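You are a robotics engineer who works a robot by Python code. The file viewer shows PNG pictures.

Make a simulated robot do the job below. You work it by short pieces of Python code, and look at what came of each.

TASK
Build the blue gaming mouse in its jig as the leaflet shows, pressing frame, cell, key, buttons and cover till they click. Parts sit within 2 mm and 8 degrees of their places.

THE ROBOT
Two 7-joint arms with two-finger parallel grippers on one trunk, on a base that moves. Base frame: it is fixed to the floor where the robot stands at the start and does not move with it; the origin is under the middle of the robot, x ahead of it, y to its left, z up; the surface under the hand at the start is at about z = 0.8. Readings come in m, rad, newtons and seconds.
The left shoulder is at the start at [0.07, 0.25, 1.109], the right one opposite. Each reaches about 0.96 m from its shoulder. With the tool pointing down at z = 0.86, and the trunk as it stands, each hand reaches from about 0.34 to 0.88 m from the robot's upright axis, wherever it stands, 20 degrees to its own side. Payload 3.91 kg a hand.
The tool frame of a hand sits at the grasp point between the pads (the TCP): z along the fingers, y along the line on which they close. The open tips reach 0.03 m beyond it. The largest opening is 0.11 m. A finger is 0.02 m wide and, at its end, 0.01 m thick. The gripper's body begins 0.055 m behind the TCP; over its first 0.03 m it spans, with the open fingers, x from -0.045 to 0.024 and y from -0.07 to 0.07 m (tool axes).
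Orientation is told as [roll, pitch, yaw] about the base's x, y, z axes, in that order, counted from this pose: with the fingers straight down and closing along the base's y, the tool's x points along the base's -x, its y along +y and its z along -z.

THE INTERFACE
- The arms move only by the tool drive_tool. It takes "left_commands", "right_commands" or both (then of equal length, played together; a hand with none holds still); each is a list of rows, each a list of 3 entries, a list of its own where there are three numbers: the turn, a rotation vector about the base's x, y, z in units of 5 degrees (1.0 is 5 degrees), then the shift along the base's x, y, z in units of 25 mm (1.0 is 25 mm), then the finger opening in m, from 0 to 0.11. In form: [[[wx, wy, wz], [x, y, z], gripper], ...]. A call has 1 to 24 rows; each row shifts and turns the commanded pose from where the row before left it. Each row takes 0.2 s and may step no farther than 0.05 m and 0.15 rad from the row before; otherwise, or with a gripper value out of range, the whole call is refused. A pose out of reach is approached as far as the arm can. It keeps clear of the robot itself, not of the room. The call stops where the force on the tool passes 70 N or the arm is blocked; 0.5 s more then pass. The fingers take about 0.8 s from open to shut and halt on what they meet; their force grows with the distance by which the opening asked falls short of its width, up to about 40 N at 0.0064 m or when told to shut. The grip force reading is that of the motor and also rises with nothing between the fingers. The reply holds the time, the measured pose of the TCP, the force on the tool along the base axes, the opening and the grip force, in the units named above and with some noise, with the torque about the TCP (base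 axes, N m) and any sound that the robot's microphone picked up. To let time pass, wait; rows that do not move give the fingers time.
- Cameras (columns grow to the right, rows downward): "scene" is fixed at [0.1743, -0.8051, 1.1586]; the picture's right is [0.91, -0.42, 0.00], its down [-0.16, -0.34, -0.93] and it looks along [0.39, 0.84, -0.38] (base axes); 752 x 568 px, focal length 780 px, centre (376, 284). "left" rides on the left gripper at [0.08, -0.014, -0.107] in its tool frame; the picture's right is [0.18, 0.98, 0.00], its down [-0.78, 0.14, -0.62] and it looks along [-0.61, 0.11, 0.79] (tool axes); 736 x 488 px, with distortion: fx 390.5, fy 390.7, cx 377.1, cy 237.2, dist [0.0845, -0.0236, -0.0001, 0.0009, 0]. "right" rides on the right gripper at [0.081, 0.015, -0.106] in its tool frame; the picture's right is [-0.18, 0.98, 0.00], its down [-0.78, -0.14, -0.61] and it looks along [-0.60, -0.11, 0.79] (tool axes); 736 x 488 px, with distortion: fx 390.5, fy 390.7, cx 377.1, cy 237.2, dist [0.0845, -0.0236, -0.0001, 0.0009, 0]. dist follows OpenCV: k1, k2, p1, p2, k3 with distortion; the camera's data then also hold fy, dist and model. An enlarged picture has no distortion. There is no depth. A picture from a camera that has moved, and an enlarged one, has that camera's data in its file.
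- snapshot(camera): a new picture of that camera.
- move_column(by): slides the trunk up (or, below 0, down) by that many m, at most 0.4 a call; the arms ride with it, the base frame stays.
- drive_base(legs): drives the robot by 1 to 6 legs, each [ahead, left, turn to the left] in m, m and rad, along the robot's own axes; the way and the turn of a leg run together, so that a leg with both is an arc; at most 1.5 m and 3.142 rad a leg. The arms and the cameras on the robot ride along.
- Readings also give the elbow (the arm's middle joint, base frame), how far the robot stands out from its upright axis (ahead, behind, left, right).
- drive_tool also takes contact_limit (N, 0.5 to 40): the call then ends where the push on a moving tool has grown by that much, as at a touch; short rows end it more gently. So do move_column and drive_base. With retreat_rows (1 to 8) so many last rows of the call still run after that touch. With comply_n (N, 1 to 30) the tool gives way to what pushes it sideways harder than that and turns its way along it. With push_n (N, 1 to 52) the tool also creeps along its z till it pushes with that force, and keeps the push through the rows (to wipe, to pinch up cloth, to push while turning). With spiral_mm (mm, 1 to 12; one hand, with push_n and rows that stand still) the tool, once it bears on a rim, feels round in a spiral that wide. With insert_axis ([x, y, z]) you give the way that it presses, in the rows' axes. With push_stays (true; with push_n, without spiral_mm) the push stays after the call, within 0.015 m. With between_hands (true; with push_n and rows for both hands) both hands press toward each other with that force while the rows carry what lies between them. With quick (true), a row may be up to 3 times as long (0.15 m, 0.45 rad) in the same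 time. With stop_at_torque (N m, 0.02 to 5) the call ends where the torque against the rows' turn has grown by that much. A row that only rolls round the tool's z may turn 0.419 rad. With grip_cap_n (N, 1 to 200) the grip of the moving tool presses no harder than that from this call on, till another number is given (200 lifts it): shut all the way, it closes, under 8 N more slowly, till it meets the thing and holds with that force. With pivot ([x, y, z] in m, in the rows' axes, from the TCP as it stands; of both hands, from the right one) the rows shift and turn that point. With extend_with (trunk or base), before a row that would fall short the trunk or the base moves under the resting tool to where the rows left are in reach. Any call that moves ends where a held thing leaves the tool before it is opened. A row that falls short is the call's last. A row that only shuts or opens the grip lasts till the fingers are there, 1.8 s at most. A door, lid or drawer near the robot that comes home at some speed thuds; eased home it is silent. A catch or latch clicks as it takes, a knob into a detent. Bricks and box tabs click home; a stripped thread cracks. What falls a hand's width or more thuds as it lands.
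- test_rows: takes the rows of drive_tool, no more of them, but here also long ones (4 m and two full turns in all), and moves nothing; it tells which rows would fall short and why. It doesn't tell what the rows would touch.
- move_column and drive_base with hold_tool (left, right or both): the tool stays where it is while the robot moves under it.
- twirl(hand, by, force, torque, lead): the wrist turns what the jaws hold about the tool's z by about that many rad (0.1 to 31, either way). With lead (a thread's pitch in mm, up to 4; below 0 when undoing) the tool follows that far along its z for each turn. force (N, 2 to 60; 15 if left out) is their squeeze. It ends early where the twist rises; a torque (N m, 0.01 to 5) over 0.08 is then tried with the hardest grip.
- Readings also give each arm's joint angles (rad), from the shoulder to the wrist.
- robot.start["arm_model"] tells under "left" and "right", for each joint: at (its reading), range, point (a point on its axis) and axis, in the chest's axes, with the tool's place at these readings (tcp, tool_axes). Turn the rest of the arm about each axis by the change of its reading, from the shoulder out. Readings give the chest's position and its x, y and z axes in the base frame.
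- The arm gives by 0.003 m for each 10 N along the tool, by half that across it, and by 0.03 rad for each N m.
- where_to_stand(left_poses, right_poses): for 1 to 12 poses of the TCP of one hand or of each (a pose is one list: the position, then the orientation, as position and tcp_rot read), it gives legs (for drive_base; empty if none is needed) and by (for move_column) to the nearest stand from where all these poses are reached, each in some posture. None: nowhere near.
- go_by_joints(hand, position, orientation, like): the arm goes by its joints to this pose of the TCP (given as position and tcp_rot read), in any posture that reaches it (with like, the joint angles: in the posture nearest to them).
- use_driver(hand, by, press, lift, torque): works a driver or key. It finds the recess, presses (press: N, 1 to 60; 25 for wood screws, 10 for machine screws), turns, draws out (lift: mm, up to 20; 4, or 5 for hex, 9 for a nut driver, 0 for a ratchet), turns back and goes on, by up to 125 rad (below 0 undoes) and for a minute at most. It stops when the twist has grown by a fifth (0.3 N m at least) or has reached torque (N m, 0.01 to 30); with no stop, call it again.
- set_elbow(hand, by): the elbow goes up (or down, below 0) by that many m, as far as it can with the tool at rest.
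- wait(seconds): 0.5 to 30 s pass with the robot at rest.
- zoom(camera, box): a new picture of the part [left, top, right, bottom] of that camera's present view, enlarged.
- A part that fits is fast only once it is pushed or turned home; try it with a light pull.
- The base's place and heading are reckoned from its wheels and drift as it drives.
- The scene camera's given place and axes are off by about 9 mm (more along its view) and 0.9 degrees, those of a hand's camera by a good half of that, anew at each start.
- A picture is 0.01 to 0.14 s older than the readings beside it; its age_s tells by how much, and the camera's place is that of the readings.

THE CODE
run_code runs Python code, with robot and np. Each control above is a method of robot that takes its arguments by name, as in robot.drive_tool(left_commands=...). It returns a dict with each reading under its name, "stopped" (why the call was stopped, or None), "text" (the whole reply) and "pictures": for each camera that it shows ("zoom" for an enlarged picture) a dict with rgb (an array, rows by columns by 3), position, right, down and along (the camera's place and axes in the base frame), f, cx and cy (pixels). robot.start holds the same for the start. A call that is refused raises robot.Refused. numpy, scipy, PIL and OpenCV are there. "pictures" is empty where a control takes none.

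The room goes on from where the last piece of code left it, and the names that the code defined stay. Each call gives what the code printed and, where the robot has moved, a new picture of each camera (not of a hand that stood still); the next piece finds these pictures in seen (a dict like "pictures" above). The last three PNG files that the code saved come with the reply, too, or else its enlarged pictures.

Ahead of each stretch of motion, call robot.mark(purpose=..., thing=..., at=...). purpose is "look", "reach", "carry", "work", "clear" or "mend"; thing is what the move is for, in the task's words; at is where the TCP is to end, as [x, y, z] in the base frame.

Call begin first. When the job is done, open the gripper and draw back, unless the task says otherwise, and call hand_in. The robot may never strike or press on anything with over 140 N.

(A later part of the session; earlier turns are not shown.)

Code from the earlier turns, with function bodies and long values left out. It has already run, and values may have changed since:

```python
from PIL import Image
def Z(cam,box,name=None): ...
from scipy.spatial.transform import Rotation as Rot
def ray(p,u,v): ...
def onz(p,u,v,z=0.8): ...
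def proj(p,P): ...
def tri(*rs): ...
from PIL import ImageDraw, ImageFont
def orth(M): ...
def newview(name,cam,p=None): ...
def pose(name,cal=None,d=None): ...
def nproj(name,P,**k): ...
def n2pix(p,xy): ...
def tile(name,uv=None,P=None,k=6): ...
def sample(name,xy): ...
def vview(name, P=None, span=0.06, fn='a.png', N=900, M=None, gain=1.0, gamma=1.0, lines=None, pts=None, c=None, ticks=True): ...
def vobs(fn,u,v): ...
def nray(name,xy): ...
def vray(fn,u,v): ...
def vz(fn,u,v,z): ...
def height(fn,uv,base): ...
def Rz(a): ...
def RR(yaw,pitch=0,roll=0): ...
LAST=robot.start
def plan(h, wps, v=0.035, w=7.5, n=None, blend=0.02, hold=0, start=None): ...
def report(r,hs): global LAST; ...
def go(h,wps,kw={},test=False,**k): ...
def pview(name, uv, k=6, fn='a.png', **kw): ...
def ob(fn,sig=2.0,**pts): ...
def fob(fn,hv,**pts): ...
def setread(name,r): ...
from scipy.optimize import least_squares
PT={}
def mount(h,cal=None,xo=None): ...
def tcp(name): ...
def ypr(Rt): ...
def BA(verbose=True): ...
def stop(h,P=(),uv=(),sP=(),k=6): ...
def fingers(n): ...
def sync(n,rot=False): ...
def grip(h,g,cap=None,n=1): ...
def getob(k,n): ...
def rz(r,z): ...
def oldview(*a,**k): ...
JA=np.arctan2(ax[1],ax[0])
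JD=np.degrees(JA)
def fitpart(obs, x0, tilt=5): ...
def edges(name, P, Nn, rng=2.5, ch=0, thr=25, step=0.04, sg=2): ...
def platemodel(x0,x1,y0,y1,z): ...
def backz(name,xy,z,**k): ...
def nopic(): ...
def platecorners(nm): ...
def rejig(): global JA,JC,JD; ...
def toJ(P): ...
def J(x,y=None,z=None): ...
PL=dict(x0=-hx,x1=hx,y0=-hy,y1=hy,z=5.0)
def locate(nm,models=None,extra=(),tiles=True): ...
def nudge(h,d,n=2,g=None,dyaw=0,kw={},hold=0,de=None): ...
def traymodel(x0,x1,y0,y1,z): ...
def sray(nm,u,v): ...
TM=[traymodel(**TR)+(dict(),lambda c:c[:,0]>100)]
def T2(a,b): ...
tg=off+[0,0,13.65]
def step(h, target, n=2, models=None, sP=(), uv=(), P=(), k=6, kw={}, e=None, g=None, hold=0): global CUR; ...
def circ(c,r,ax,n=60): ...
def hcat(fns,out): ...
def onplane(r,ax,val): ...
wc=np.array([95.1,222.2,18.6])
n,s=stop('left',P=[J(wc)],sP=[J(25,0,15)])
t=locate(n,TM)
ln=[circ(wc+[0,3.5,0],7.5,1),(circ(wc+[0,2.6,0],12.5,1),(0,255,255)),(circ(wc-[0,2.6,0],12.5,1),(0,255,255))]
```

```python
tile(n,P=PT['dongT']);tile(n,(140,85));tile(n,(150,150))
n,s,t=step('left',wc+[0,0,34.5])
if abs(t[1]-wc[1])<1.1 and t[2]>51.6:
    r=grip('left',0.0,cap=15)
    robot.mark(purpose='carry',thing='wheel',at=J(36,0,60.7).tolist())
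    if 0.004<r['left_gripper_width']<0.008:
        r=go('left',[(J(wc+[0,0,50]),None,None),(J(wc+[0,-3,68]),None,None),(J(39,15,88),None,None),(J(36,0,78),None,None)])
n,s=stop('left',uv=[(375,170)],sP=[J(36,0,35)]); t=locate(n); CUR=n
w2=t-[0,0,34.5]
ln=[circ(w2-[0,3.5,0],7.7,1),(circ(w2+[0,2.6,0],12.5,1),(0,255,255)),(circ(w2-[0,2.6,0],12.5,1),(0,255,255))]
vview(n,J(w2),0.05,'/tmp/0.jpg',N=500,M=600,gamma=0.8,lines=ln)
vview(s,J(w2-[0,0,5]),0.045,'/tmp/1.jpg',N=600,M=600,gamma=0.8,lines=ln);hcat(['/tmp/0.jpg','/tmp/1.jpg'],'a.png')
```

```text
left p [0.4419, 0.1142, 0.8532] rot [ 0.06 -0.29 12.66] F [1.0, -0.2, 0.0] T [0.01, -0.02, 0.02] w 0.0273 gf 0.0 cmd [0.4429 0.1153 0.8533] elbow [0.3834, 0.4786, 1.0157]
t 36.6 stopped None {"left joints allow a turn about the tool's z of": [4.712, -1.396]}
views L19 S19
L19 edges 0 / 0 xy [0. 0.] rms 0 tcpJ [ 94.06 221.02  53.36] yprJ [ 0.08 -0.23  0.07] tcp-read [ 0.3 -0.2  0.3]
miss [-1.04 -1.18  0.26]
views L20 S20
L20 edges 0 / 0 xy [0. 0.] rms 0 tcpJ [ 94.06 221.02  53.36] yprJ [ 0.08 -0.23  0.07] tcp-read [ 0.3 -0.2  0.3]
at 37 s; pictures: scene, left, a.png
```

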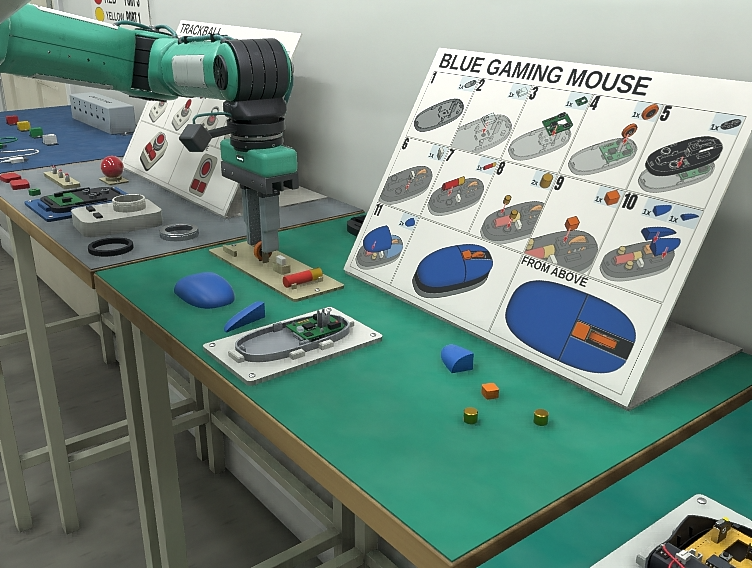

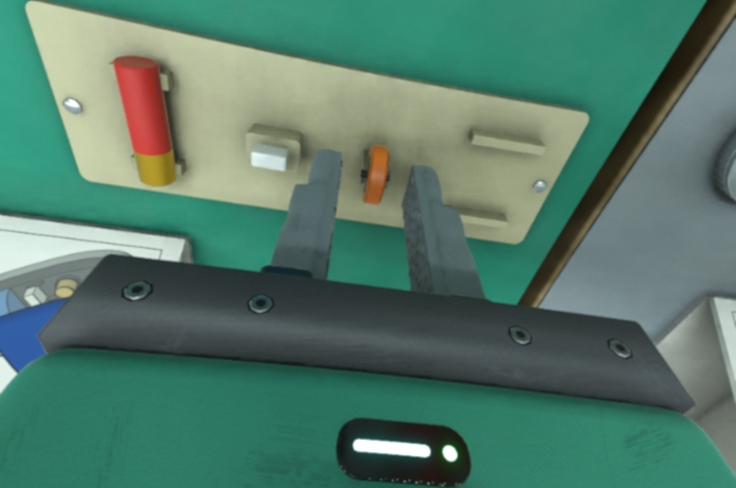

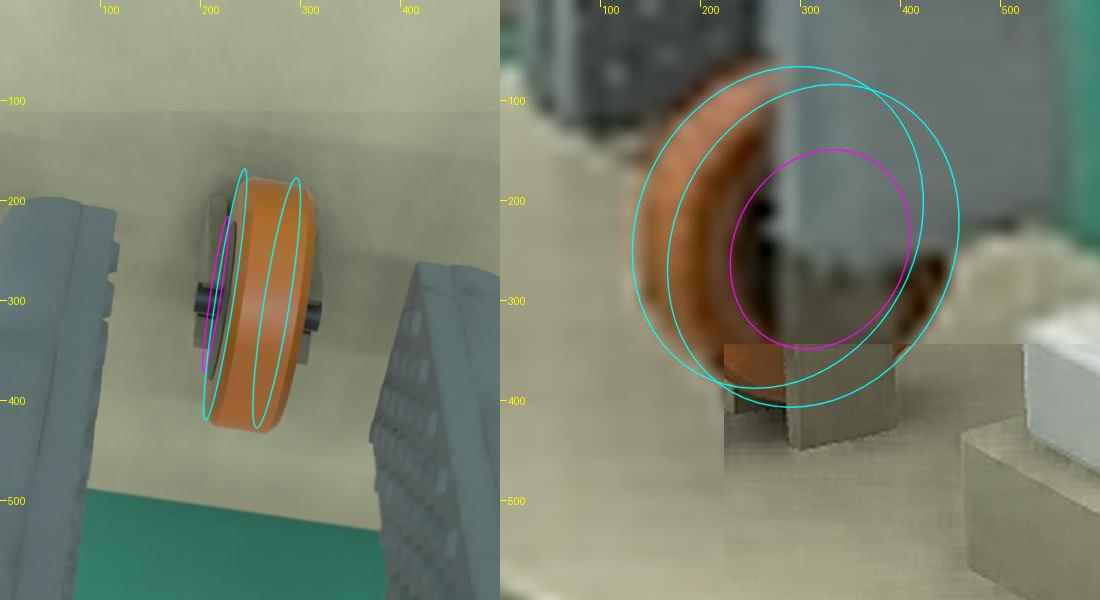

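```python
PM=[platemodel(**PL)+(dict(),lambda c:c[:,0]>120)]
_loc=locate
def locate(nm,models=None,extra=(),tiles=True):
    if models is None: models=TM if toJ(tcp(nm)[0])[1]>100 else PM
    return _loc(nm,models,extra,tiles)
t=locate(n,tiles=False); sync(n)
r=nudge('left',[0,wc[1]-t[1],0],n=1,g=0.016)
r=grip('left',0.0,cap=15)
n,s=stop('left',uv=[(375,170)]); t=locate(n); off=t-wc; off[1]=0; print(off)
if 0.004<r['left_gripper_width']<0.008:
    tg=np.array([35.9,0.1,26.2])+off
    robot.mark(purpose='carry',thing='wheel',at=J(tg).tolist())
    r=go('left',[(J(t+[0,0,14]),None,None),(J(t+[0,-3,33]),None,None),(J(39,15,88),None,None),(J(tg+[0,0,18]),None,None)])
n,s=stop('left',uv=[(375,170)],sP=[J(36,0,35)]); t=locate(n); CUR=n
def showwheel():
    w2=t-off
    ln=[circ(w2-[0,3.5,0],7.7,1),(circ(w2+[0,2.6,0],12.5,1),(0,255,255)),(circ(w2-[0,2.6,0],12.5,1),(0,255,255))]
    vview(n,J(w2),0.05,'/tmp/0.jpg',N=500,M=500,gamma=0.8,lines=ln)
    vview(s,J(w2-[0,0,3]),0.045,'/tmp/1.jpg',N=600,M=500,gamma=0.8,lines=ln);hcat(['/tmp/0.jpg','/tmp/1.jpg'],'a.png')
showwheel()
```

```text
L20 edges 300 / 300 xy [178. 122.] rms 0.018 tcpJ [ 94.18 221.06  54.  ] yprJ [ 0.02 -0.18  0.17] tcp-read [ 0.4 -0.2  1. ]
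left p [0.4428, 0.1147, 0.8544] rot [ 0.06  0.11 12.61] F [0.3, -0.6, 0.4] T [-0.01, -0.01, 0.02] w 0.0183 gf 0.0 cmd [0.442  0.1151 0.8542] elbow [0.3845, 0.4807, 1.0176]
t 37.7 stopped None {"left joints allow a turn about the tool's z of": [4.712, -1.396]}
left p [0.4422, 0.1143, 0.8542] rot [ 0.23  0.23 12.72] F [-0.6, -0.2, 2.3] T [0.0, 0.02, 0.01] w 0.0065 gf 19.3 cmd [0.442  0.1151 0.8542] elbow [0.384, 0.4786, 1.0133]
t 38.9 stopped None {'left_mean force': [-0.25, 0.32, 0.95], 'right_mean force': [0.12, 0.01, 0.41], "left joints allow a turn about the tool's z of": [4.712, -1.396]}
views L21 S21
L21 edges 301 / 301 xy [179. 122.] rms 0.017 tcpJ [ 94.35 221.37  54.54] yprJ [-0.04  0.26  0.27] tcp-read [0.2 0.1 0.5]
[-0.7469  0.     35.9411]
left p [0.435, -0.1141, 0.8799] rot [ 0.34  0.23 12.72] F [0.0, 0.2, -0.1] T [-0.01, 0.01, -0.04] w 0.0065 gf 19.1 cmd [ 0.433  -0.1145  0.8803] elbow [0.4606, 0.2519, 1.025]
t 41.6 stopped None {"left joints allow a turn about the tool's z of": [4.887, -1.047]}
views L22 S22
L22 edges 110 / 110 xy [15. 95.] rms 0.023 tcpJ [37.11 -1.6  79.97] yprJ [-0.    0.26  0.31] tcp-read [ 0.3 -1.6  0.2]
at 42 s; pictures: scene, left, a.png
```

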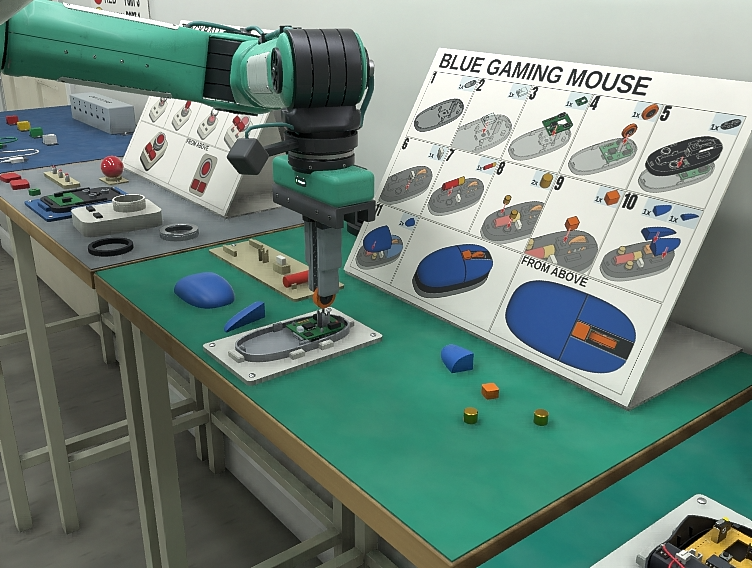

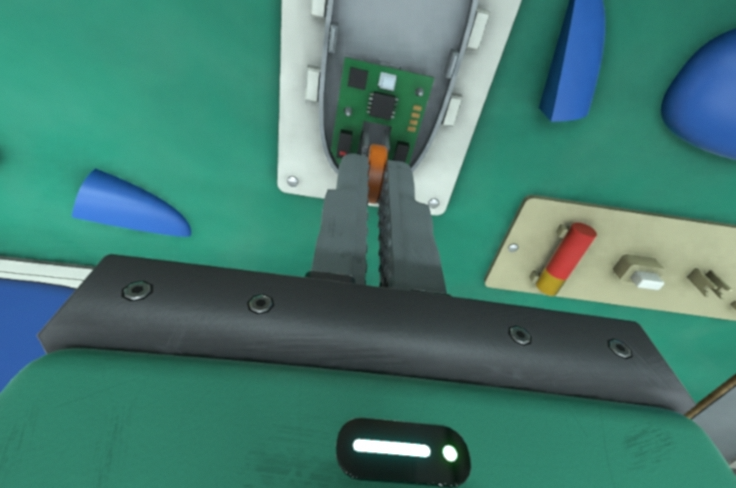

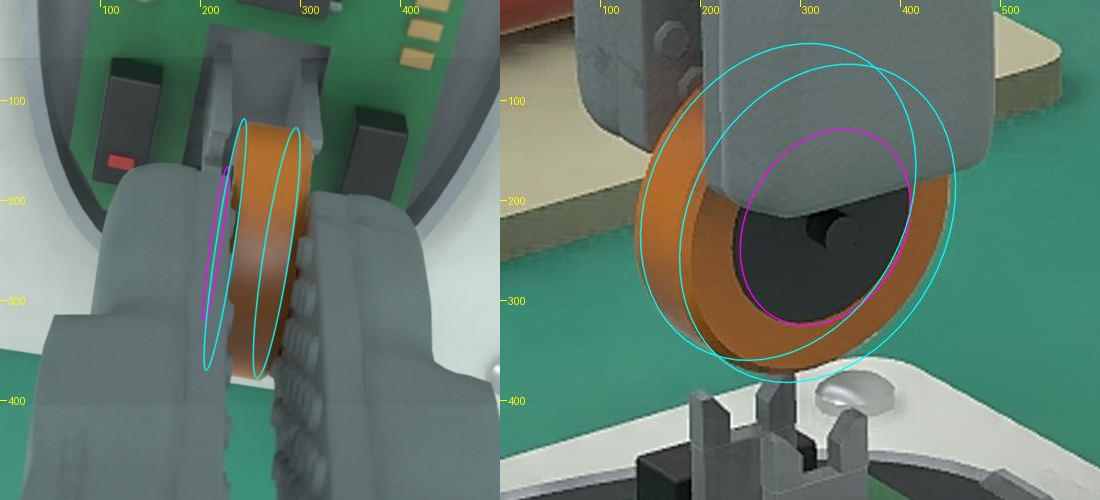

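```python
off[1]=-0.7; tg=np.array([35.9,0.1,26.2])+off
def descend(h,tg,zs,fmax=5,tol=1.6,**k):
    for i,z in enumerate(zs):
        n,s,t=step(h,tg+[0,0,z],**k)
        if np.linalg.norm(LAST[h+'_force'])>fmax or np.abs(t-tg)[:2].max()>tol: print('halted'); break
    return n,s,t
n,s,t=descend('left',tg,[15,11.5,7.5,3.6,0.3],uv=[(375,170)],sP=[J(36,0,30)])
print('wheel at',t-off);showwheel()
```

```text
left p [0.4313, -0.1155, 0.8784] rot [ 0.23  0.23 12.72] F [-0.3, 0.5, -0.9] T [-0.02, 0.01, -0.03] w 0.0065 gf 19.0 cmd [ 0.4331 -0.1152  0.8773] elbow [0.4613, 0.2541, 1.023]
t 42.5 stopped None {"left joints allow a turn about the tool's z of": [4.887, -1.047]}
views L23 S23
L23 edges 112 / 112 xy [14. 98.] rms 0.022 tcpJ [34.52  0.05 77.89] yprJ [-0.    0.25  0.27] tcp-read [ 1.1  0.8 -0.3]
miss [-0.63  0.65  0.75]
left p [0.4332, -0.1136, 0.8742] rot [ 0.23  0.23 12.72] F [0.1, -1.0, 3.4] T [0.0, 0.02, 0.02] w 0.0065 gf 19.8 cmd [ 0.4331 -0.1152  0.8738] elbow [0.4601, 0.2541, 1.0244]
t 43.2 stopped None {"left joints allow a turn about the tool's z of": [4.887, -1.047]}
views L24 S24
L24 edges 112 / 112 xy [14. 98.] rms 0.022 tcpJ [34.97 -0.04 75.04] yprJ [-0.    0.24  0.16] tcp-read [-0.4 -1.1  1. ]
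miss [-0.18  0.56  1.4 ]
left p [0.4335, -0.1147, 0.8668] rot [ 0.23  0.23 12.72] F [1.1, -0.9, -0.6] T [0.0, 0.0, 0.01] w 0.0065 gf 19.4 cmd [ 0.4331 -0.1152  0.8698] elbow [0.46, 0.2492, 1.014]
t 44.1 stopped None {"left joints allow a turn about the tool's z of": [4.887, -1.222]}
views L25 S25
L25 edges 114 / 114 xy [15. 99.] rms 0.02 tcpJ [35.06 -1.2  67.1 ] yprJ [-0.02  0.23  0.24] tcp-read [-0.3 -1.1  0.5]
miss [-0.09 -0.6  -2.54]
left p [0.433, -0.1141, 0.8656] rot [ 0.23  0.23 12.72] F [-0.3, 0.8, 0.4] T [0.0, -0.01, -0.03] w 0.0065 gf 19.5 cmd [ 0.4331 -0.1152  0.8659] elbow [0.4602, 0.2569, 1.016]
t 44.8 stopped None {"left joints allow a turn about the tool's z of": [4.887, -1.222]}
views L26 S26
L26 edges 113 / 114 xy [15. 98.] rms 0.017 tcpJ [35.71  0.19 66.  ] yprJ [0.01 0.24 0.23] tcp-read [ 0.5 -0.2  0.6]
miss [0.56 0.79 0.26]
left p [0.4328, -0.1156, 0.8625] rot [ 0.23  0.23 12.72] F [0.8, 0.1, -0.5] T [0.05, 0.01, 0.03] w 0.0065 gf 18.9 cmd [ 0.4331 -0.1152  0.8626] elbow [0.4601, 0.2495, 1.0173]
t 45.5 stopped None {"left joints allow a turn about the tool's z of": [4.887, -1.222]}
views L27 S27
L27 edges 114 / 114 xy [15. 99.] rms 0.02 tcpJ [35.01 -1.1  63.61] yprJ [-0.03  0.24  0.24] tcp-read [ 0.3 -0.1  1.3]
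miss [-0.14 -0.5   1.17]
wheel at [35.7592 -0.401  27.671 ]
at 46 s; pictures: scene, left, a.png
```

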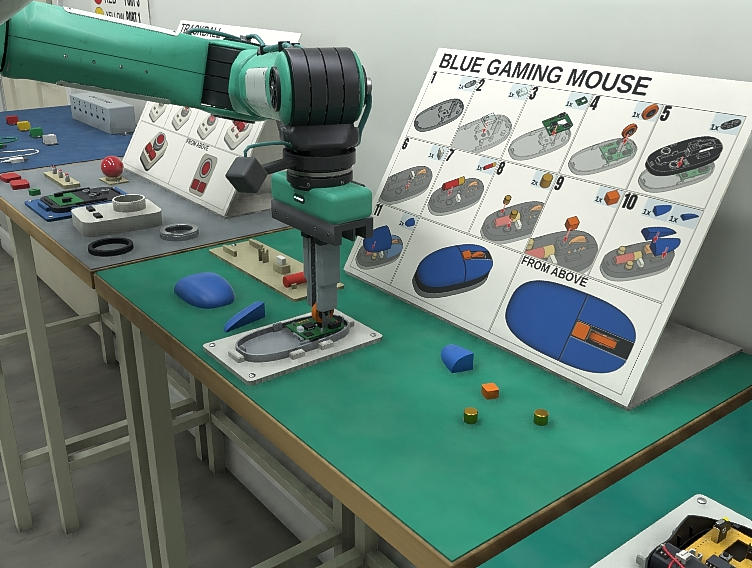

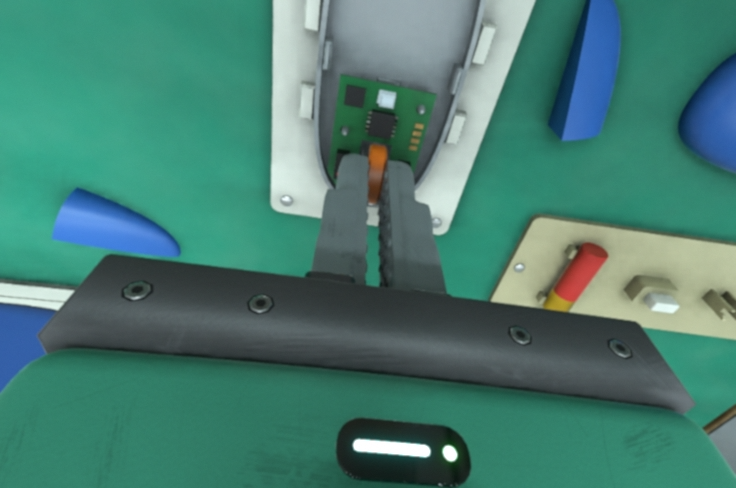

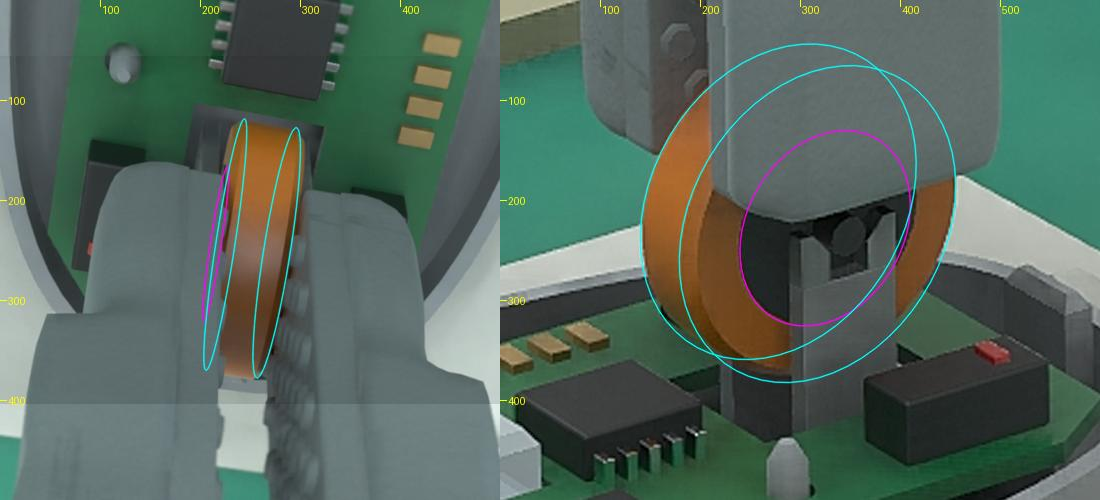

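```python
def ortho(name,org,yaw,z,xr,yr,fn,res=0.1,gamma=0.7,grid=10,lines=None,gain=1):
    # top view at height z (jig mm) in a frame at org (jig mm) turned by yaw; x to the right, y up
    x=np.arange(xr[0],xr[1],res)+res/2; y=np.arange(yr[1],yr[0],-res)-res/2; X,Y=np.meshgrid(x,y)
    P=np.stack([X,Y,0*X+z],-1)@Rz(np.radians(yaw)).T+[org[0],org[1],0]
    im=sample(name,nproj(name,J(P))); im=(np.clip(im/255.*gain,0,1)**gamma*255).astype(np.uint8); I=Image.fromarray(im); D=ImageDraw.Draw(I)
    px=lambda a,b:((a-xr[0])/res,(yr[1]-b)/res)
    for a in np.arange(np.ceil(xr[0]/grid)*grid,xr[1],grid):
        D.text((px(a,0)[0]+1,1),str(int(a)),fill=(255,255,0))
        for b in np.arange(np.ceil(yr[0]/grid)*grid,yr[1],grid):
            u,v=px(a,b); D.line([u-2,v,u+2,v],fill=(255,255,0)); D.line([u,v-2,u,v+2],fill=(255,255,0))
    for b in np.arange(np.ceil(yr[0]/grid)*grid,yr[1],grid): D.text((1,px(0,b)[1]-5),str(int(b)),fill=(255,255,0))
    for L in lines or []: D.line([px(a,b) for a,b in np.array(L)[:,:2]],fill=(255,0,255))
    I.save(fn)
def vcat(fns,out):
    I=[Image.open(f) for f in fns]; O=Image.new('RGB',(max(i.width for i in I),sum(i.height for i in I))); y=0
    for i in I: O.paste(i,(0,y)); y+=i.height
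    O.save(out)
for k in 'plus minus slotFL slotFR kpost dsFL dsFR dsRL dsRR'.split(): print(k,toJ(PT[k]).round(2))
kp=toJ(PT['kpost']); d=toJ(PT['plus'])-toJ(PT['minus']); fy=np.degrees(np.arctan2(d[1],d[0])); print(fy)
fo=kp-Rz(np.radians(fy))@[15,0,0]; fz=toJ(PT['plus'])[2]
ortho('L4',[0,0],0,13,(-68,68),(-36,36),'/tmp/0.jpg');ortho('L1',fo,fy,fz,(-68,68),(-36,36),'/tmp/1.jpg',gamma=0.6);vcat(['/tmp/0.jpg','/tmp/1.jpg'],'a.png')
```

```text
plus [273.23 223.81  11.12]
minus [274.05 182.48  11.11]
slotFL [282.26 271.94  17.94]
slotFR [290.27 272.06  18.17]
kpost [286.51 237.94  24.71]
dsFL [298.55 221.36  11.09]
dsFR [310.91 221.53  11.1 ]
dsRL [298.74 216.55  11.08]
dsRR [311.  216.7  11.1]
91.13193375544338
at 46 s; pictures: a.png
```

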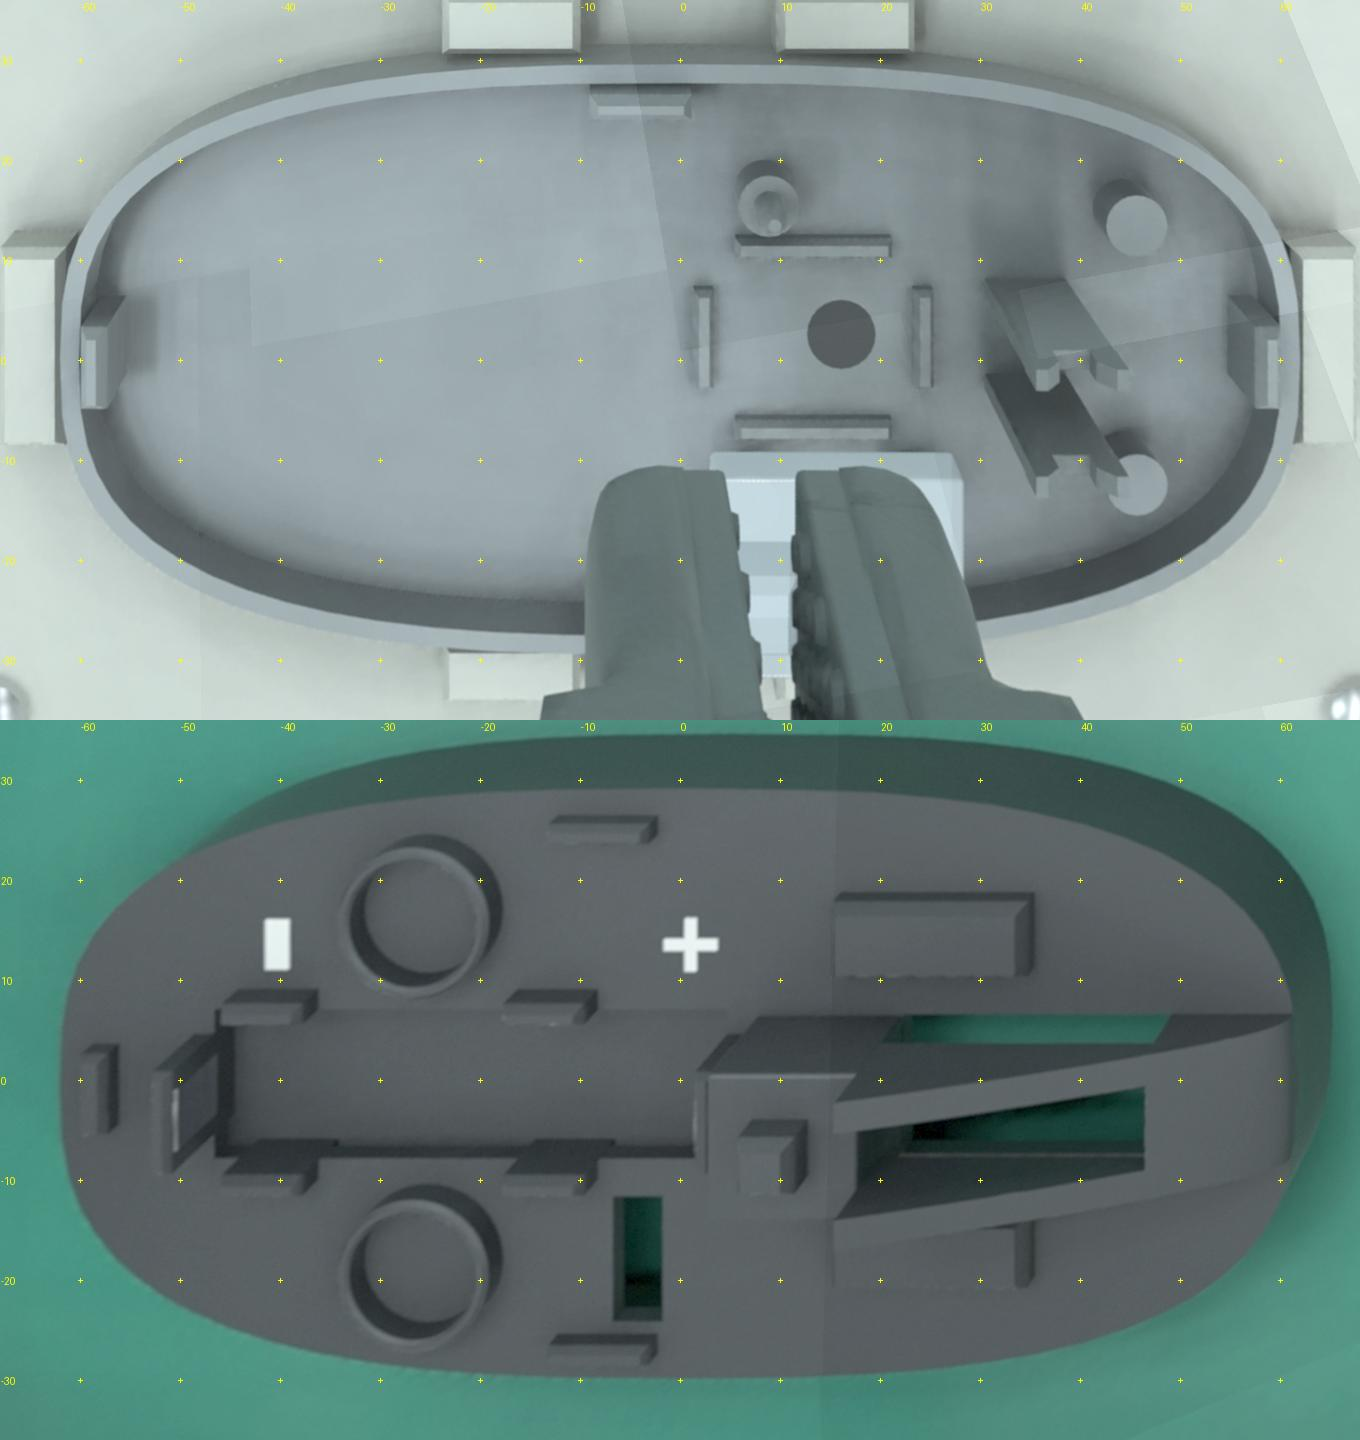

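```python
def fk(h,q,r=None):
    m=robot.start['arm_model'][h]; r=r or LAST; R=np.eye(3); t=np.zeros(3); pts=[];axs=[]
    for i in range(7):
        p=R@m['point'][i]+t; a=R@m['axis'][i]; pts.append(p);axs.append(a); Q=Rot.from_rotvec(a/np.linalg.norm(a)*(q[i]-m['at'][i])).as_matrix(); R=Q@R; t=Q@(t-p)+p
    C=np.array(r['chest axes']).T; c=np.array(r['chest position'])
    return np.array(pts+[R@m['tcp']+t])@C.T+c,np.array(axs)@C.T
def simq(h,rows,q=None):
    q=np.array(LAST[h+'_joint angles'] if q is None else q,float); out=[]
    for w,d,g in rows:
        for _ in range(8):
            P,A=fk(h,q); Jm=np.vstack([np.cross(A,P[7]-P[:7]).T,A.T]); q=q+np.linalg.pinv(Jm)@np.r_[np.array(d)*.025,np.radians(np.array(w)*5)]/8
        out.append(q.copy())
    return out
u,w=np.meshgrid(np.linspace(0,1,40),np.linspace(0,1,60))
LEAF=np.r_[np.stack([154+144*u,441+420*w,267*u],-1).reshape(-1,3),np.stack([161+152*u,137-422*w,265*u],-1).reshape(-1,3)]
def clear(h,q):
    P,A=fk(h,q); s=np.linspace(0,1,25)[:,None]; d=P[4]-P[5]; d/=np.linalg.norm(d)
    f=lambda X:int(np.linalg.norm(toJ(X)[:,None]-LEAF[None],axis=2).min())
    return f(P[5]+s*d*0.38),f(P[5]+s*(P[7]-P[5])),f(P[3:4])
r=nudge('left',[0.1,0.2,-1.0],n=1)
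robot.mark(purpose='clear',thing='wheel',at=J(35,0,95).tolist())
r=grip('left',0.022)
r=go('left',[(J(35,-0.5,95),None,0.04)],n=3)
fo=fo+Rz(np.radians(fy))@[-0.1,-0.25,0]; fo[2]=0; print(fo)
WP=[(J(150,205,100),JD-70,0.076),(J(215,226,95),JD+fy-180,0.076),(J(fo+[0,2,75]),None,None),(J(fo+[0,1,33]),None,None)]
print([clear('left',q) for q in simq('left',plan('left',WP)[0])][-8:])
n,s=stop('left',P=[J(36,0,26)],sP=[J(36,0,30)]); t=locate(n)
w2=np.array([35.9,0.1,26.2]);ln=[circ(w2-[0,3.5,0],7.7,1),(circ(w2+[0,2.6,0],12.5,1),(0,255,255)),(circ(w2-[0,2.6,0],12.5,1),(0,255,255))]
vview(n,J(w2),0.05,'/tmp/0.jpg',N=500,M=400,gamma=0.8,lines=ln)
vview(s,J(w2),0.045,'/tmp/1.jpg',N=600,M=400,gamma=0.8,lines=ln);hcat(['/tmp/0.jpg','/tmp/1.jpg'],'a.png')
```

```text
left p [0.4326, -0.1155, 0.8624] rot [ 0.23  0.23 12.72] F [-0.1, 1.1, 0.4] T [0.0, 0.0, -0.05] w 0.0065 gf 19.1 cmd [ 0.4332 -0.115   0.8616] elbow [0.4578, 0.2511, 1.0159]
t 45.9 stopped None {"left joints allow a turn about the tool's z of": [4.887, -1.222]}
left p [0.4315, -0.1147, 0.8627] rot [ 0.   -0.23 12.61] F [-0.9, -0.6, -0.2] T [0.0, 0.0, 0.0] w 0.0222 gf 0.1 cmd [ 0.4332 -0.115   0.8616] elbow [0.4578, 0.2511, 1.0159]
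t 46.5 stopped None {'left_mean force': [0.24, -0.02, -0.43], 'right_mean force': [0.15, 0.02, -0.32], "left joints allow a turn about the tool's z of": [4.887, -1.222]}
left p [0.4318, -0.1154, 0.8968] rot [ 0.06 -0.11 12.61] F [0.7, 0.5, 0.4] T [0.0, 0.02, 0.02] w 0.0401 gf 0.1 cmd [ 0.433  -0.1151  0.8952] elbow [0.4618, 0.2477, 1.0332]
t 47.5 stopped None {"left joints allow a turn about the tool's z of": [4.887, -1.047]}
[287.0552 222.8436   0.    ]
[(120, 91, 140), (126, 89, 144), (121, 86, 147), (111, 88, 148), (96, 89, 145), (81, 89, 141), (70, 88, 135), (66, 88, 133)]
views L28 S28
L28 edges 117 / 117 xy [30. 87.] rms 0.024 tcpJ [33.67 -1.33 95.7 ] yprJ [-0.03 -0.06  0.07] tcp-read [ 0.  -0.8 -0.9]
at 48 s; pictures: scene, left, a.png
```

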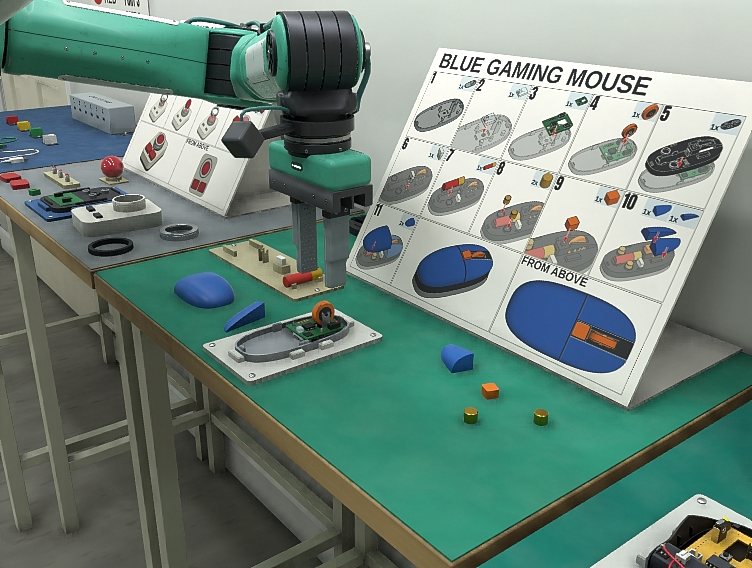

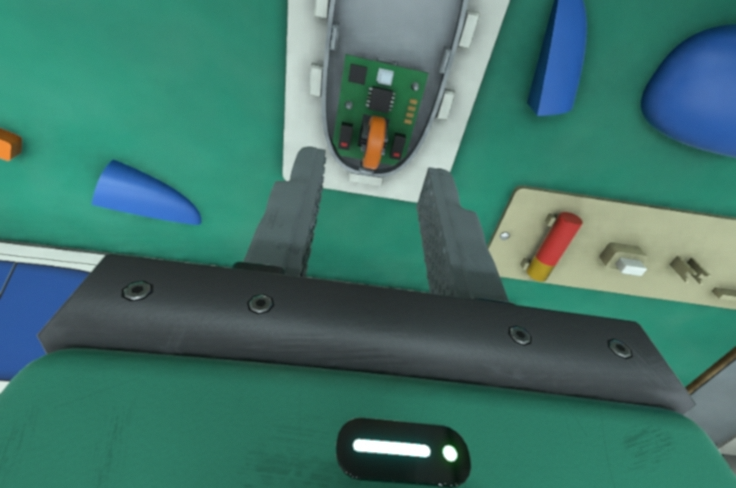

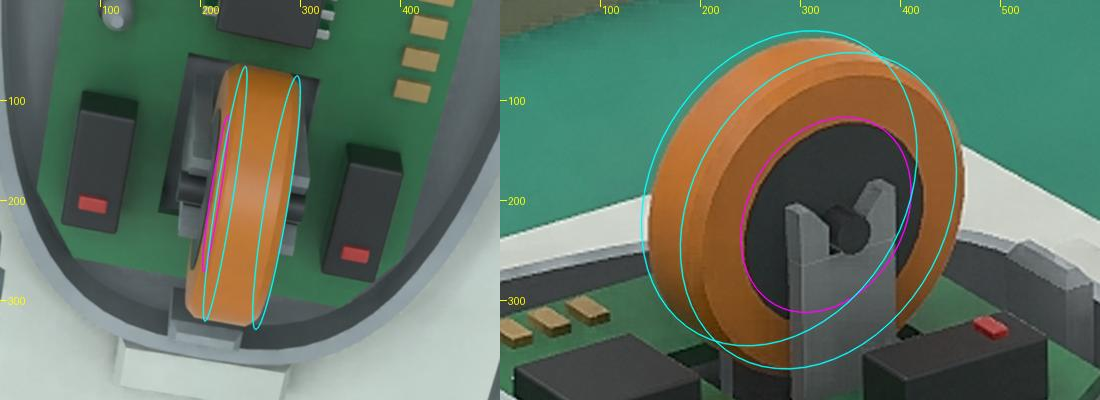

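```python
for uv in[(560,45),(560,95),(148,192),(690,70),(690,130)]: tile(n,uv)
robot.mark(purpose='reach',thing='frame',at=J(fo+[0,1,33]).tolist())
r=robot.set_elbow(hand='left',by=0.06); report(r,['left'])
WP=[(J(150,205,100),JD-70,0.076),(J(225,227,90),JD+fy-180,0.08),(J(fo+[0,2,68]),None,None),(J(fo+[0,1,52]),None,None)]
cl=[clear('left',q) for q in simq('left',plan('left',WP+[(J(fo+[0,1,33]),None,None)])[0])];print(cl[-9:])
go('left',WP,test=True)
if min(c[0] for c in cl)>78:
    r=go('left',WP); print(clear('left',r['left_joint angles']))
    n,s=stop('left',P=[J(fo+[0,a,11]) for a in(45,10,-30)],k=4)
    pview(n,(375,150),4,'a.png',N=900,M=1200,gamma=0.6,pts=list(PT.values()))
else: nopic()
```

```text
left p [0.4323, -0.1157, 0.8959] rot [ 0.06 -0.11 12.61] F [0.0, -0.7, 0.9] T [-0.03, 0.01, -0.02] w 0.0401 gf 0.1 cmd [ 0.433  -0.1151  0.8952] elbow [0.4676, 0.2537, 1.0843]
t 48.5 stopped None {}
[(135, 87, 153), (142, 90, 160), (134, 85, 163), (122, 85, 164), (107, 89, 161), (90, 89, 155), (80, 88, 150), (75, 88, 147), (72, 88, 145)]
16 every row is in reach
at 49 s; pictures: scene, n.png
```

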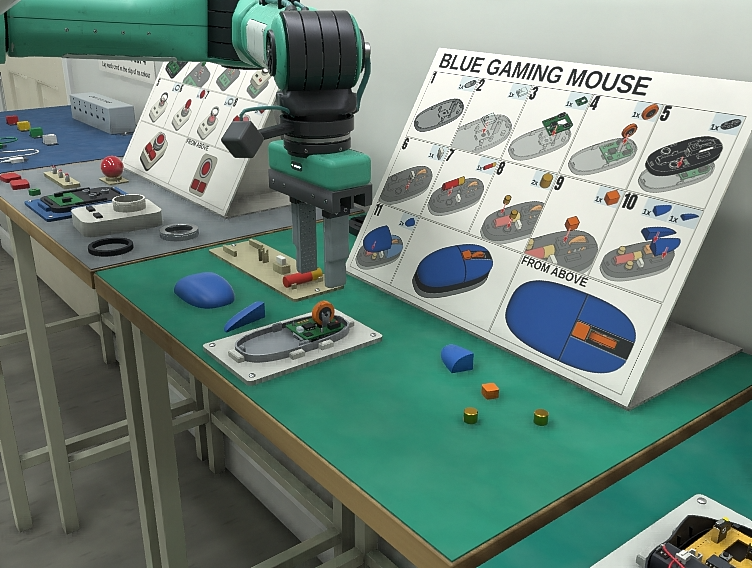

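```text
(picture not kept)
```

```python
r=robot.set_elbow(hand='left',by=0.08); report(r,['left'])
cl=[clear('left',q) for q in simq('left',plan('left',WP+[(J(fo+[0,1,33]),None,None)])[0])];print(cl[-5:])
if min(c[0] for c in cl)>78:
    r=go('left',WP); print(clear('left',r['left_joint angles']))
    n,s=stop('left',P=[J(fo+[0,a,11]) for a in(45,10,-30)],k=3.5)
    pview(n,(375,150),4,'a.png',N=900,M=1200,gamma=0.6,pts=list(PT.values()))
else: nopic()
```

```text
left p [0.4322, -0.1158, 0.8961] rot [ 0.11 -0.17 12.55] F [0.2, -0.5, -0.9] T [-0.01, 0.02, 0.03] w 0.0401 gf 0.1 cmd [ 0.433  -0.1151  0.8952] elbow [0.4687, 0.2481, 1.156]
t 49.4 stopped None {}
[(118, 91, 182), (100, 90, 174), (90, 90, 168), (85, 89, 163), (82, 89, 161)]
left p [0.6278, 0.1578, 0.8519] rot [ -0.17   0.11 -76.49] F [0.1, -0.3, 0.4] T [0.0, 0.0, 0.0] w 0.0786 gf 0.1 cmd [0.6299 0.1589 0.8522] elbow [0.4138, 0.4521, 1.1251]
t 53.1 stopped None {"left joints allow a turn about the tool's z of": [2.618, -3.316]}
(88, 86, 165)
views L29 S29
at 53 s; pictures: scene, left, a.png
```

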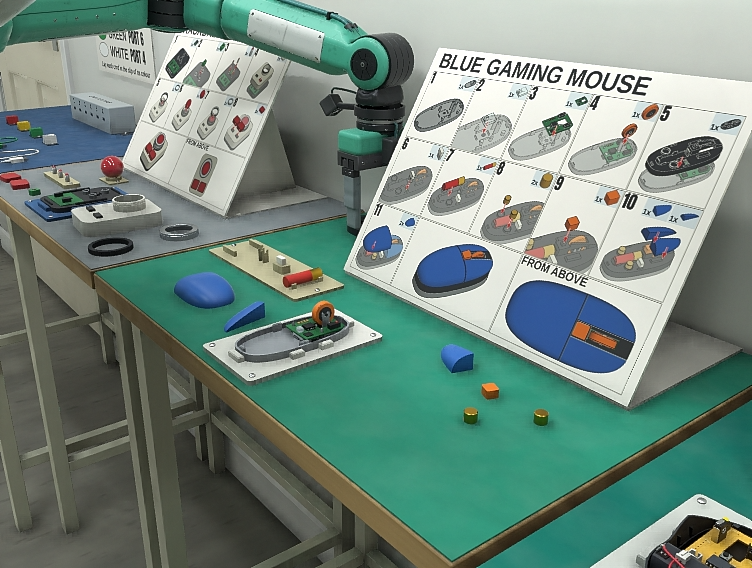

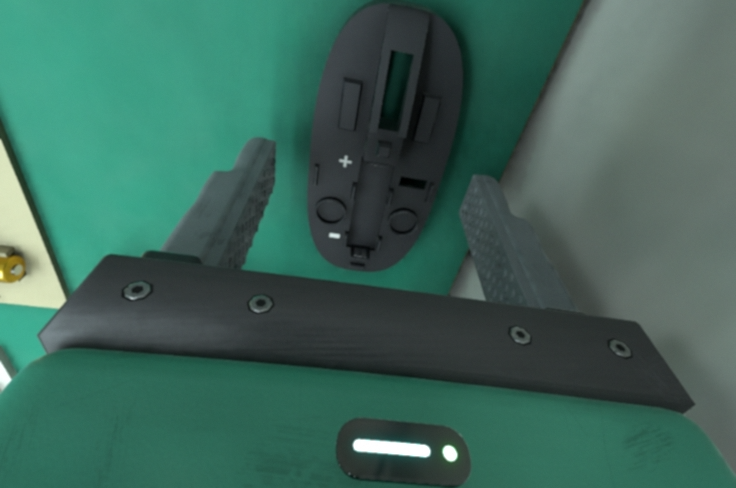

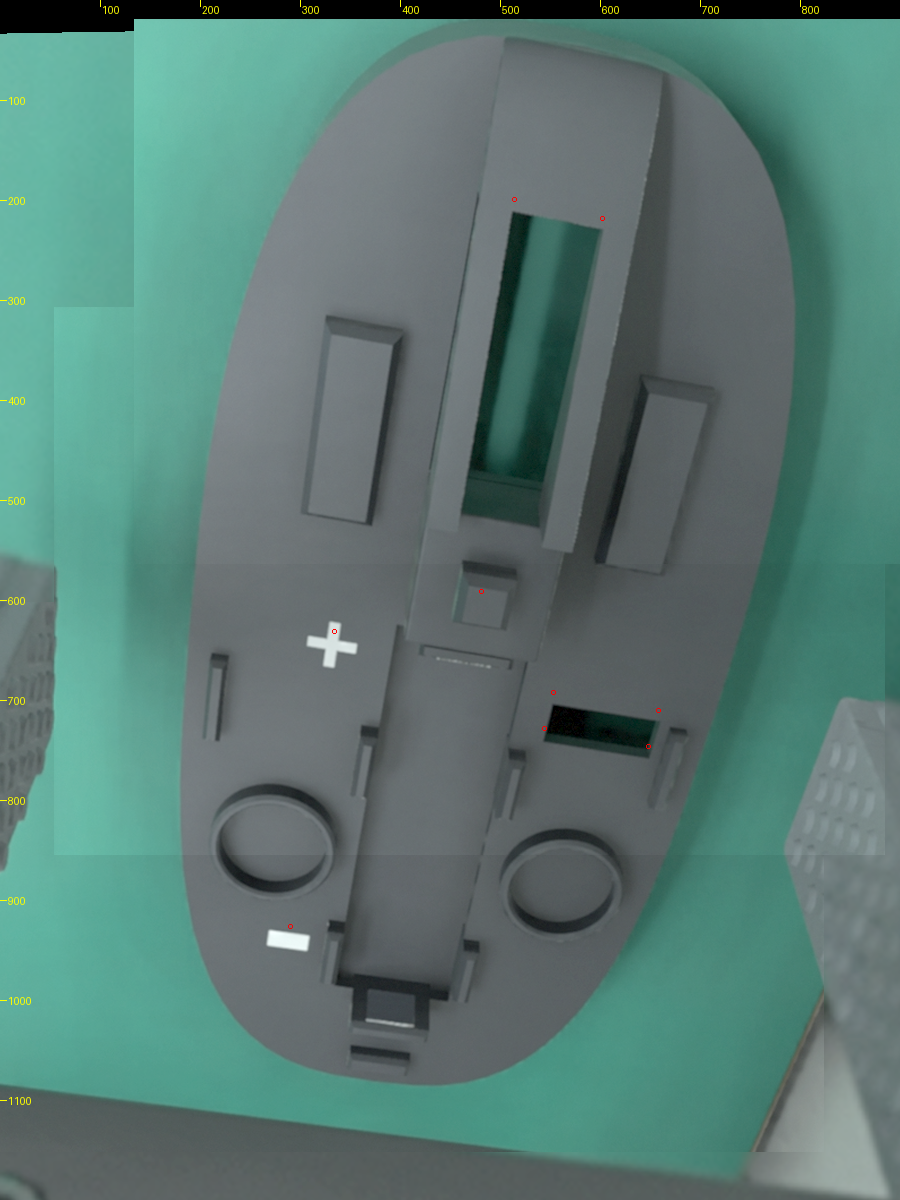

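```python
ob('a.png',sig=1.5,plus=(332,644.5),minus=(288.5,940.5),slotFL=(512.5,211),slotFR=(602,230),dsFL=(552,704),dsFR=(657,721),dsRL=(543,741),dsRR=(648,758),kpost=(481,605))
BA(False);rejig()
kp=toJ(PT['kpost']); d=toJ(PT['plus'])-toJ(PT['minus']); fy=np.degrees(np.arctan2(d[1],d[0])); fz=toJ(PT['plus'])[2]; print(fy,fz,'tcp',toJ(tcp(n)[0]),ypr(Rz(-JA)@tcp(n)[1]))
def sup(a,b,e,m=160):
    th=np.linspace(0,2*np.pi,m,endpoint=False); c,s_=np.cos(th),np.sin(th); r=(abs(c)**e+abs(s_)**e)**(-1/e); P=np.c_[a*r*c,b*r*s_,0*c]
    N=np.c_[np.sign(c)*abs(r*c)**(e-1)/a,np.sign(s_)*abs(r*s_)**(e-1)/b,0*c]; return P,N/np.linalg.norm(N,axis=1)[:,None]
P,N=sup(61.9,29.4,2.6); Rf=Rz(np.radians(fy)); Qs=[]
for nm in(n,'L1'):
    Pw=J(P@Rf.T+[fo[0],fo[1],fz]); Nw=N@Rf.T@Rz(JA).T
    ok,xy,tt,c=edges(nm,Pw,Nw,ch=(1,-1,0),thr=15); ok&=((pose(nm)[0]-Pw)*Nw).sum(1)<0; Qs.append(toJ(backz(nm,xy[ok],Pw[0,2])))
Q=np.concatenate(Qs)
def rs(x):
    q=(Q-[x[0],x[1],0])@Rz(np.radians(x[2])); return ((abs(q[:,0]/61.9)**x[4]+abs(q[:,1]/x[3])**x[4])**(1/x[4])-1)*40
sol=least_squares(rs,[fo[0],fo[1],fy,29.4,2.6],loss='cauchy',f_scale=0.2); print(sol.x,len(Q),np.median(abs(sol.fun)))
fo=np.array([sol.x[0],sol.x[1],0]); fy=sol.x[2]; SE=sol.x[3:]
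toF=lambda P:(toJ(P)-fo)@Rz(np.radians(fy))+[0,0,24-fz]
FP={k:toF(PT[k]) for k in 'plus minus slotFL slotFR kpost dsFL dsFR dsRL dsRR'.split()}
for k in FP: print(k,FP[k].round(2))
vview('L1',[0.615,0.165,0.81],0.12,'b.png',N=1000,M=1200,gamma=0.6);
```

```text
BA rms 0.4 bad [] finger [0.4 0.3 1.1 0.4 0.2 0.5 0.6 0.5 0.3 1.2 0.3 1.4 0.2 0.7 0.7 0.3 0.4 0.7 0.3 1.6 0.2 0.5 0.2 0.3 0.1 0.1]
[ 0.3986 -0.1222  0.8051] 12.602480132511763 [[-79.01, 48.09, 4.97], [-79.08, -48.09, 5.02], [79.08, -48.06, 5.01], [79.02, 48.06, 4.99]]
91.161584878764 11.725411935907145 tcp [285.4148 223.4237  52.557 ] [-89.0445   0.1311  -0.1541]
[286.8101 222.7286  91.1338  29.4166   2.7916] 207 0.06858559220882299
plus [ 1.27 13.99 24.  ]
minus [-40.09  13.97  24.  ]
slotFL [49.19  4.   30.77]
slotFR [49.14 -4.05 30.97]
kpost [15.09  0.37 37.52]
dsFL [ -1.66 -11.23  23.97]
dsFR [ -1.7  -23.47  23.98]
dsRL [ -6.47 -11.29  23.97]
dsRR [ -6.55 -23.58  23.97]
at 53 s; pictures: b.png
```

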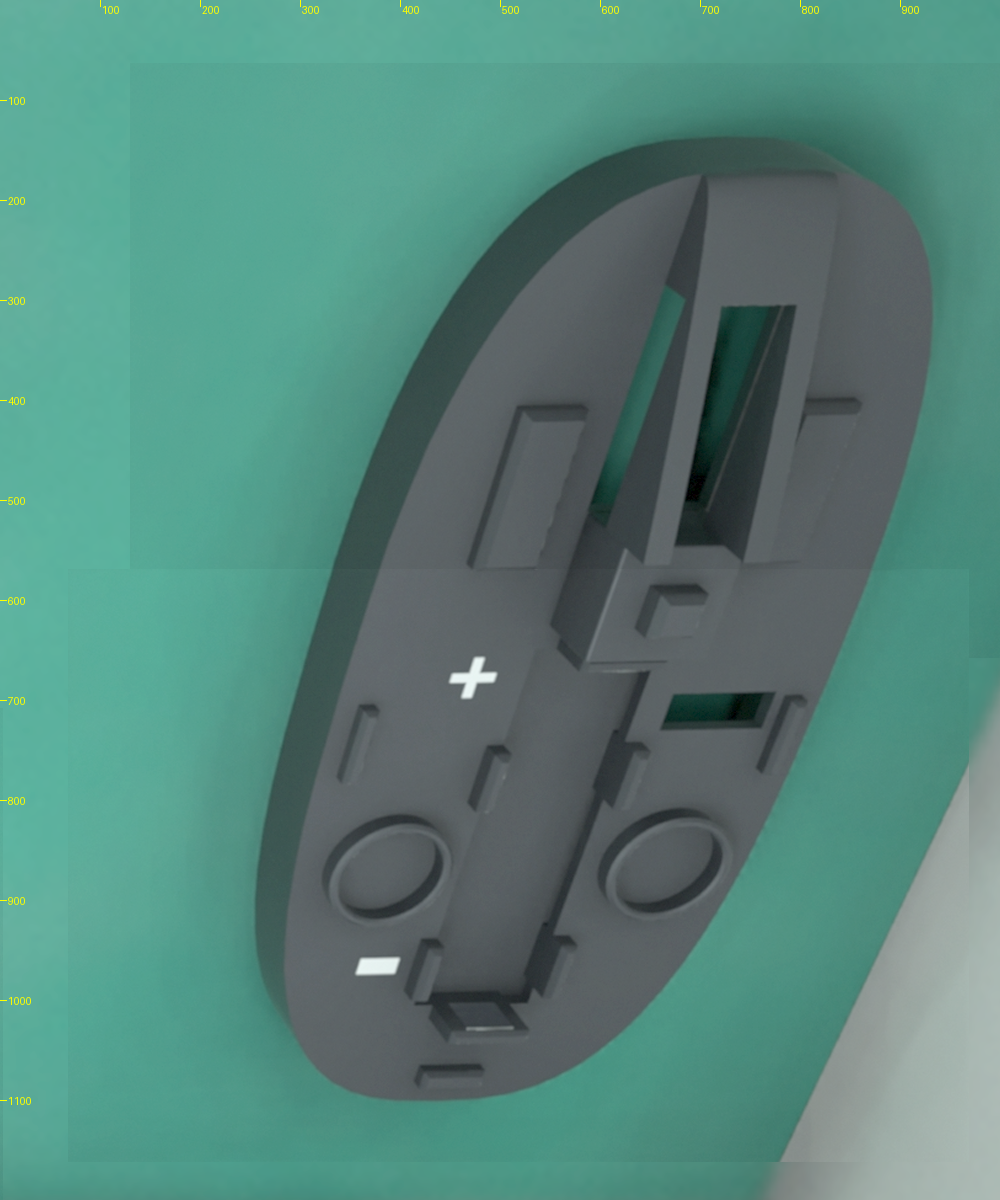

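```python
for k,a,b in [('ringL',(272,847),(388,875)),('ringR',(561,890),(662,869)),('clipFf',(369,740),(498,758)),('clipFr',(361,795),(480,809)),('clipRf',(337,935),(433,953)),('conR',(390,1023.5),(489.5,1028.5)),('conF',(464,663),(624,670.5)),('padFo',(334,333),(531,422)),('padRi',(370,524),(533,567)),('spL',(458,533),(670,564)),('spR',(540,547),(743,562)),('tabf',(219,670),(369,716)),('tabr',(211,738),(346,779)),('ped',(408,640),(586,663))]:
    P_,e=tri(vray('a.png',*a),vray('b.png',*b)); FP[k]=toF(P_); print(k,FP[k].round(2),e[0])
sync(n)
r=go('left',[(J(fo+[-0.4,1,33.8]),JD+fy-180+0.15,None)],n=3)
if abs(toJ(r['left_position'])[2]-33.8)<2.3 and abs(toJ(r['left_position'])[0]-fo[0])<4:
    r=grip('left',0.0,cap=30)
print(clear('left',r['left_joint angles']))
```

```text
ringL [-25.27  17.51  25.73] 0.0
ringR [-26.   -17.72  24.65] 0.0001
clipFf [-9.16  8.33 25.23] 0.0
clipFr [-16.61   8.17  24.92] 0.0001
clipRf [-37.35   8.16  25.25] 0.0
conR [-46.48  -0.03  29.67] 0.0001
conF [ 5.16  0.11 30.72] 0.0001
padFo [34.54 18.14 26.04] 0.0001
padRi [16.21 11.97 25.35] 0.0
spL [22.23  3.92 38.09] 0.0001
spR [22.49 -3.94 38.61] 0.0001
tabf [-3.22 25.76 25.13] 0.0002
tabr [-12.18  25.93  24.66] 0.0002
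ped [ 7.72  6.48 33.14] 0.0001
left p [0.6294, 0.1604, 0.8335] rot [ -0.11   0.11 -76.38] F [0.3, -0.3, 0.2] T [-0.01, -0.05, -0.02] w 0.0786 gf 0.2 cmd [0.6293 0.1587 0.8339] elbow [0.4161, 0.4518, 1.1138]
t 54.0 stopped None {"left joints allow a turn about the tool's z of": [2.618, -3.316]}
left p [0.6291, 0.1604, 0.8339] rot [  0.     0.17 -76.2 ] F [-0.5, -0.7, -0.5] T [0.04, 0.04, -0.04] w 0.0582 gf 27.9 cmd [0.6293 0.1587 0.8339] elbow [0.4161, 0.4518, 1.1138]
t 55.2 stopped None {'left_mean force': [-0.05, -0.06, -0.04], 'right_mean force': [-0.17, -0.05, 0.1], "left joints allow a turn about the tool's z of": [2.618, -3.316]}
(82, 87, 160)
at 55 s; pictures: scene, left
```

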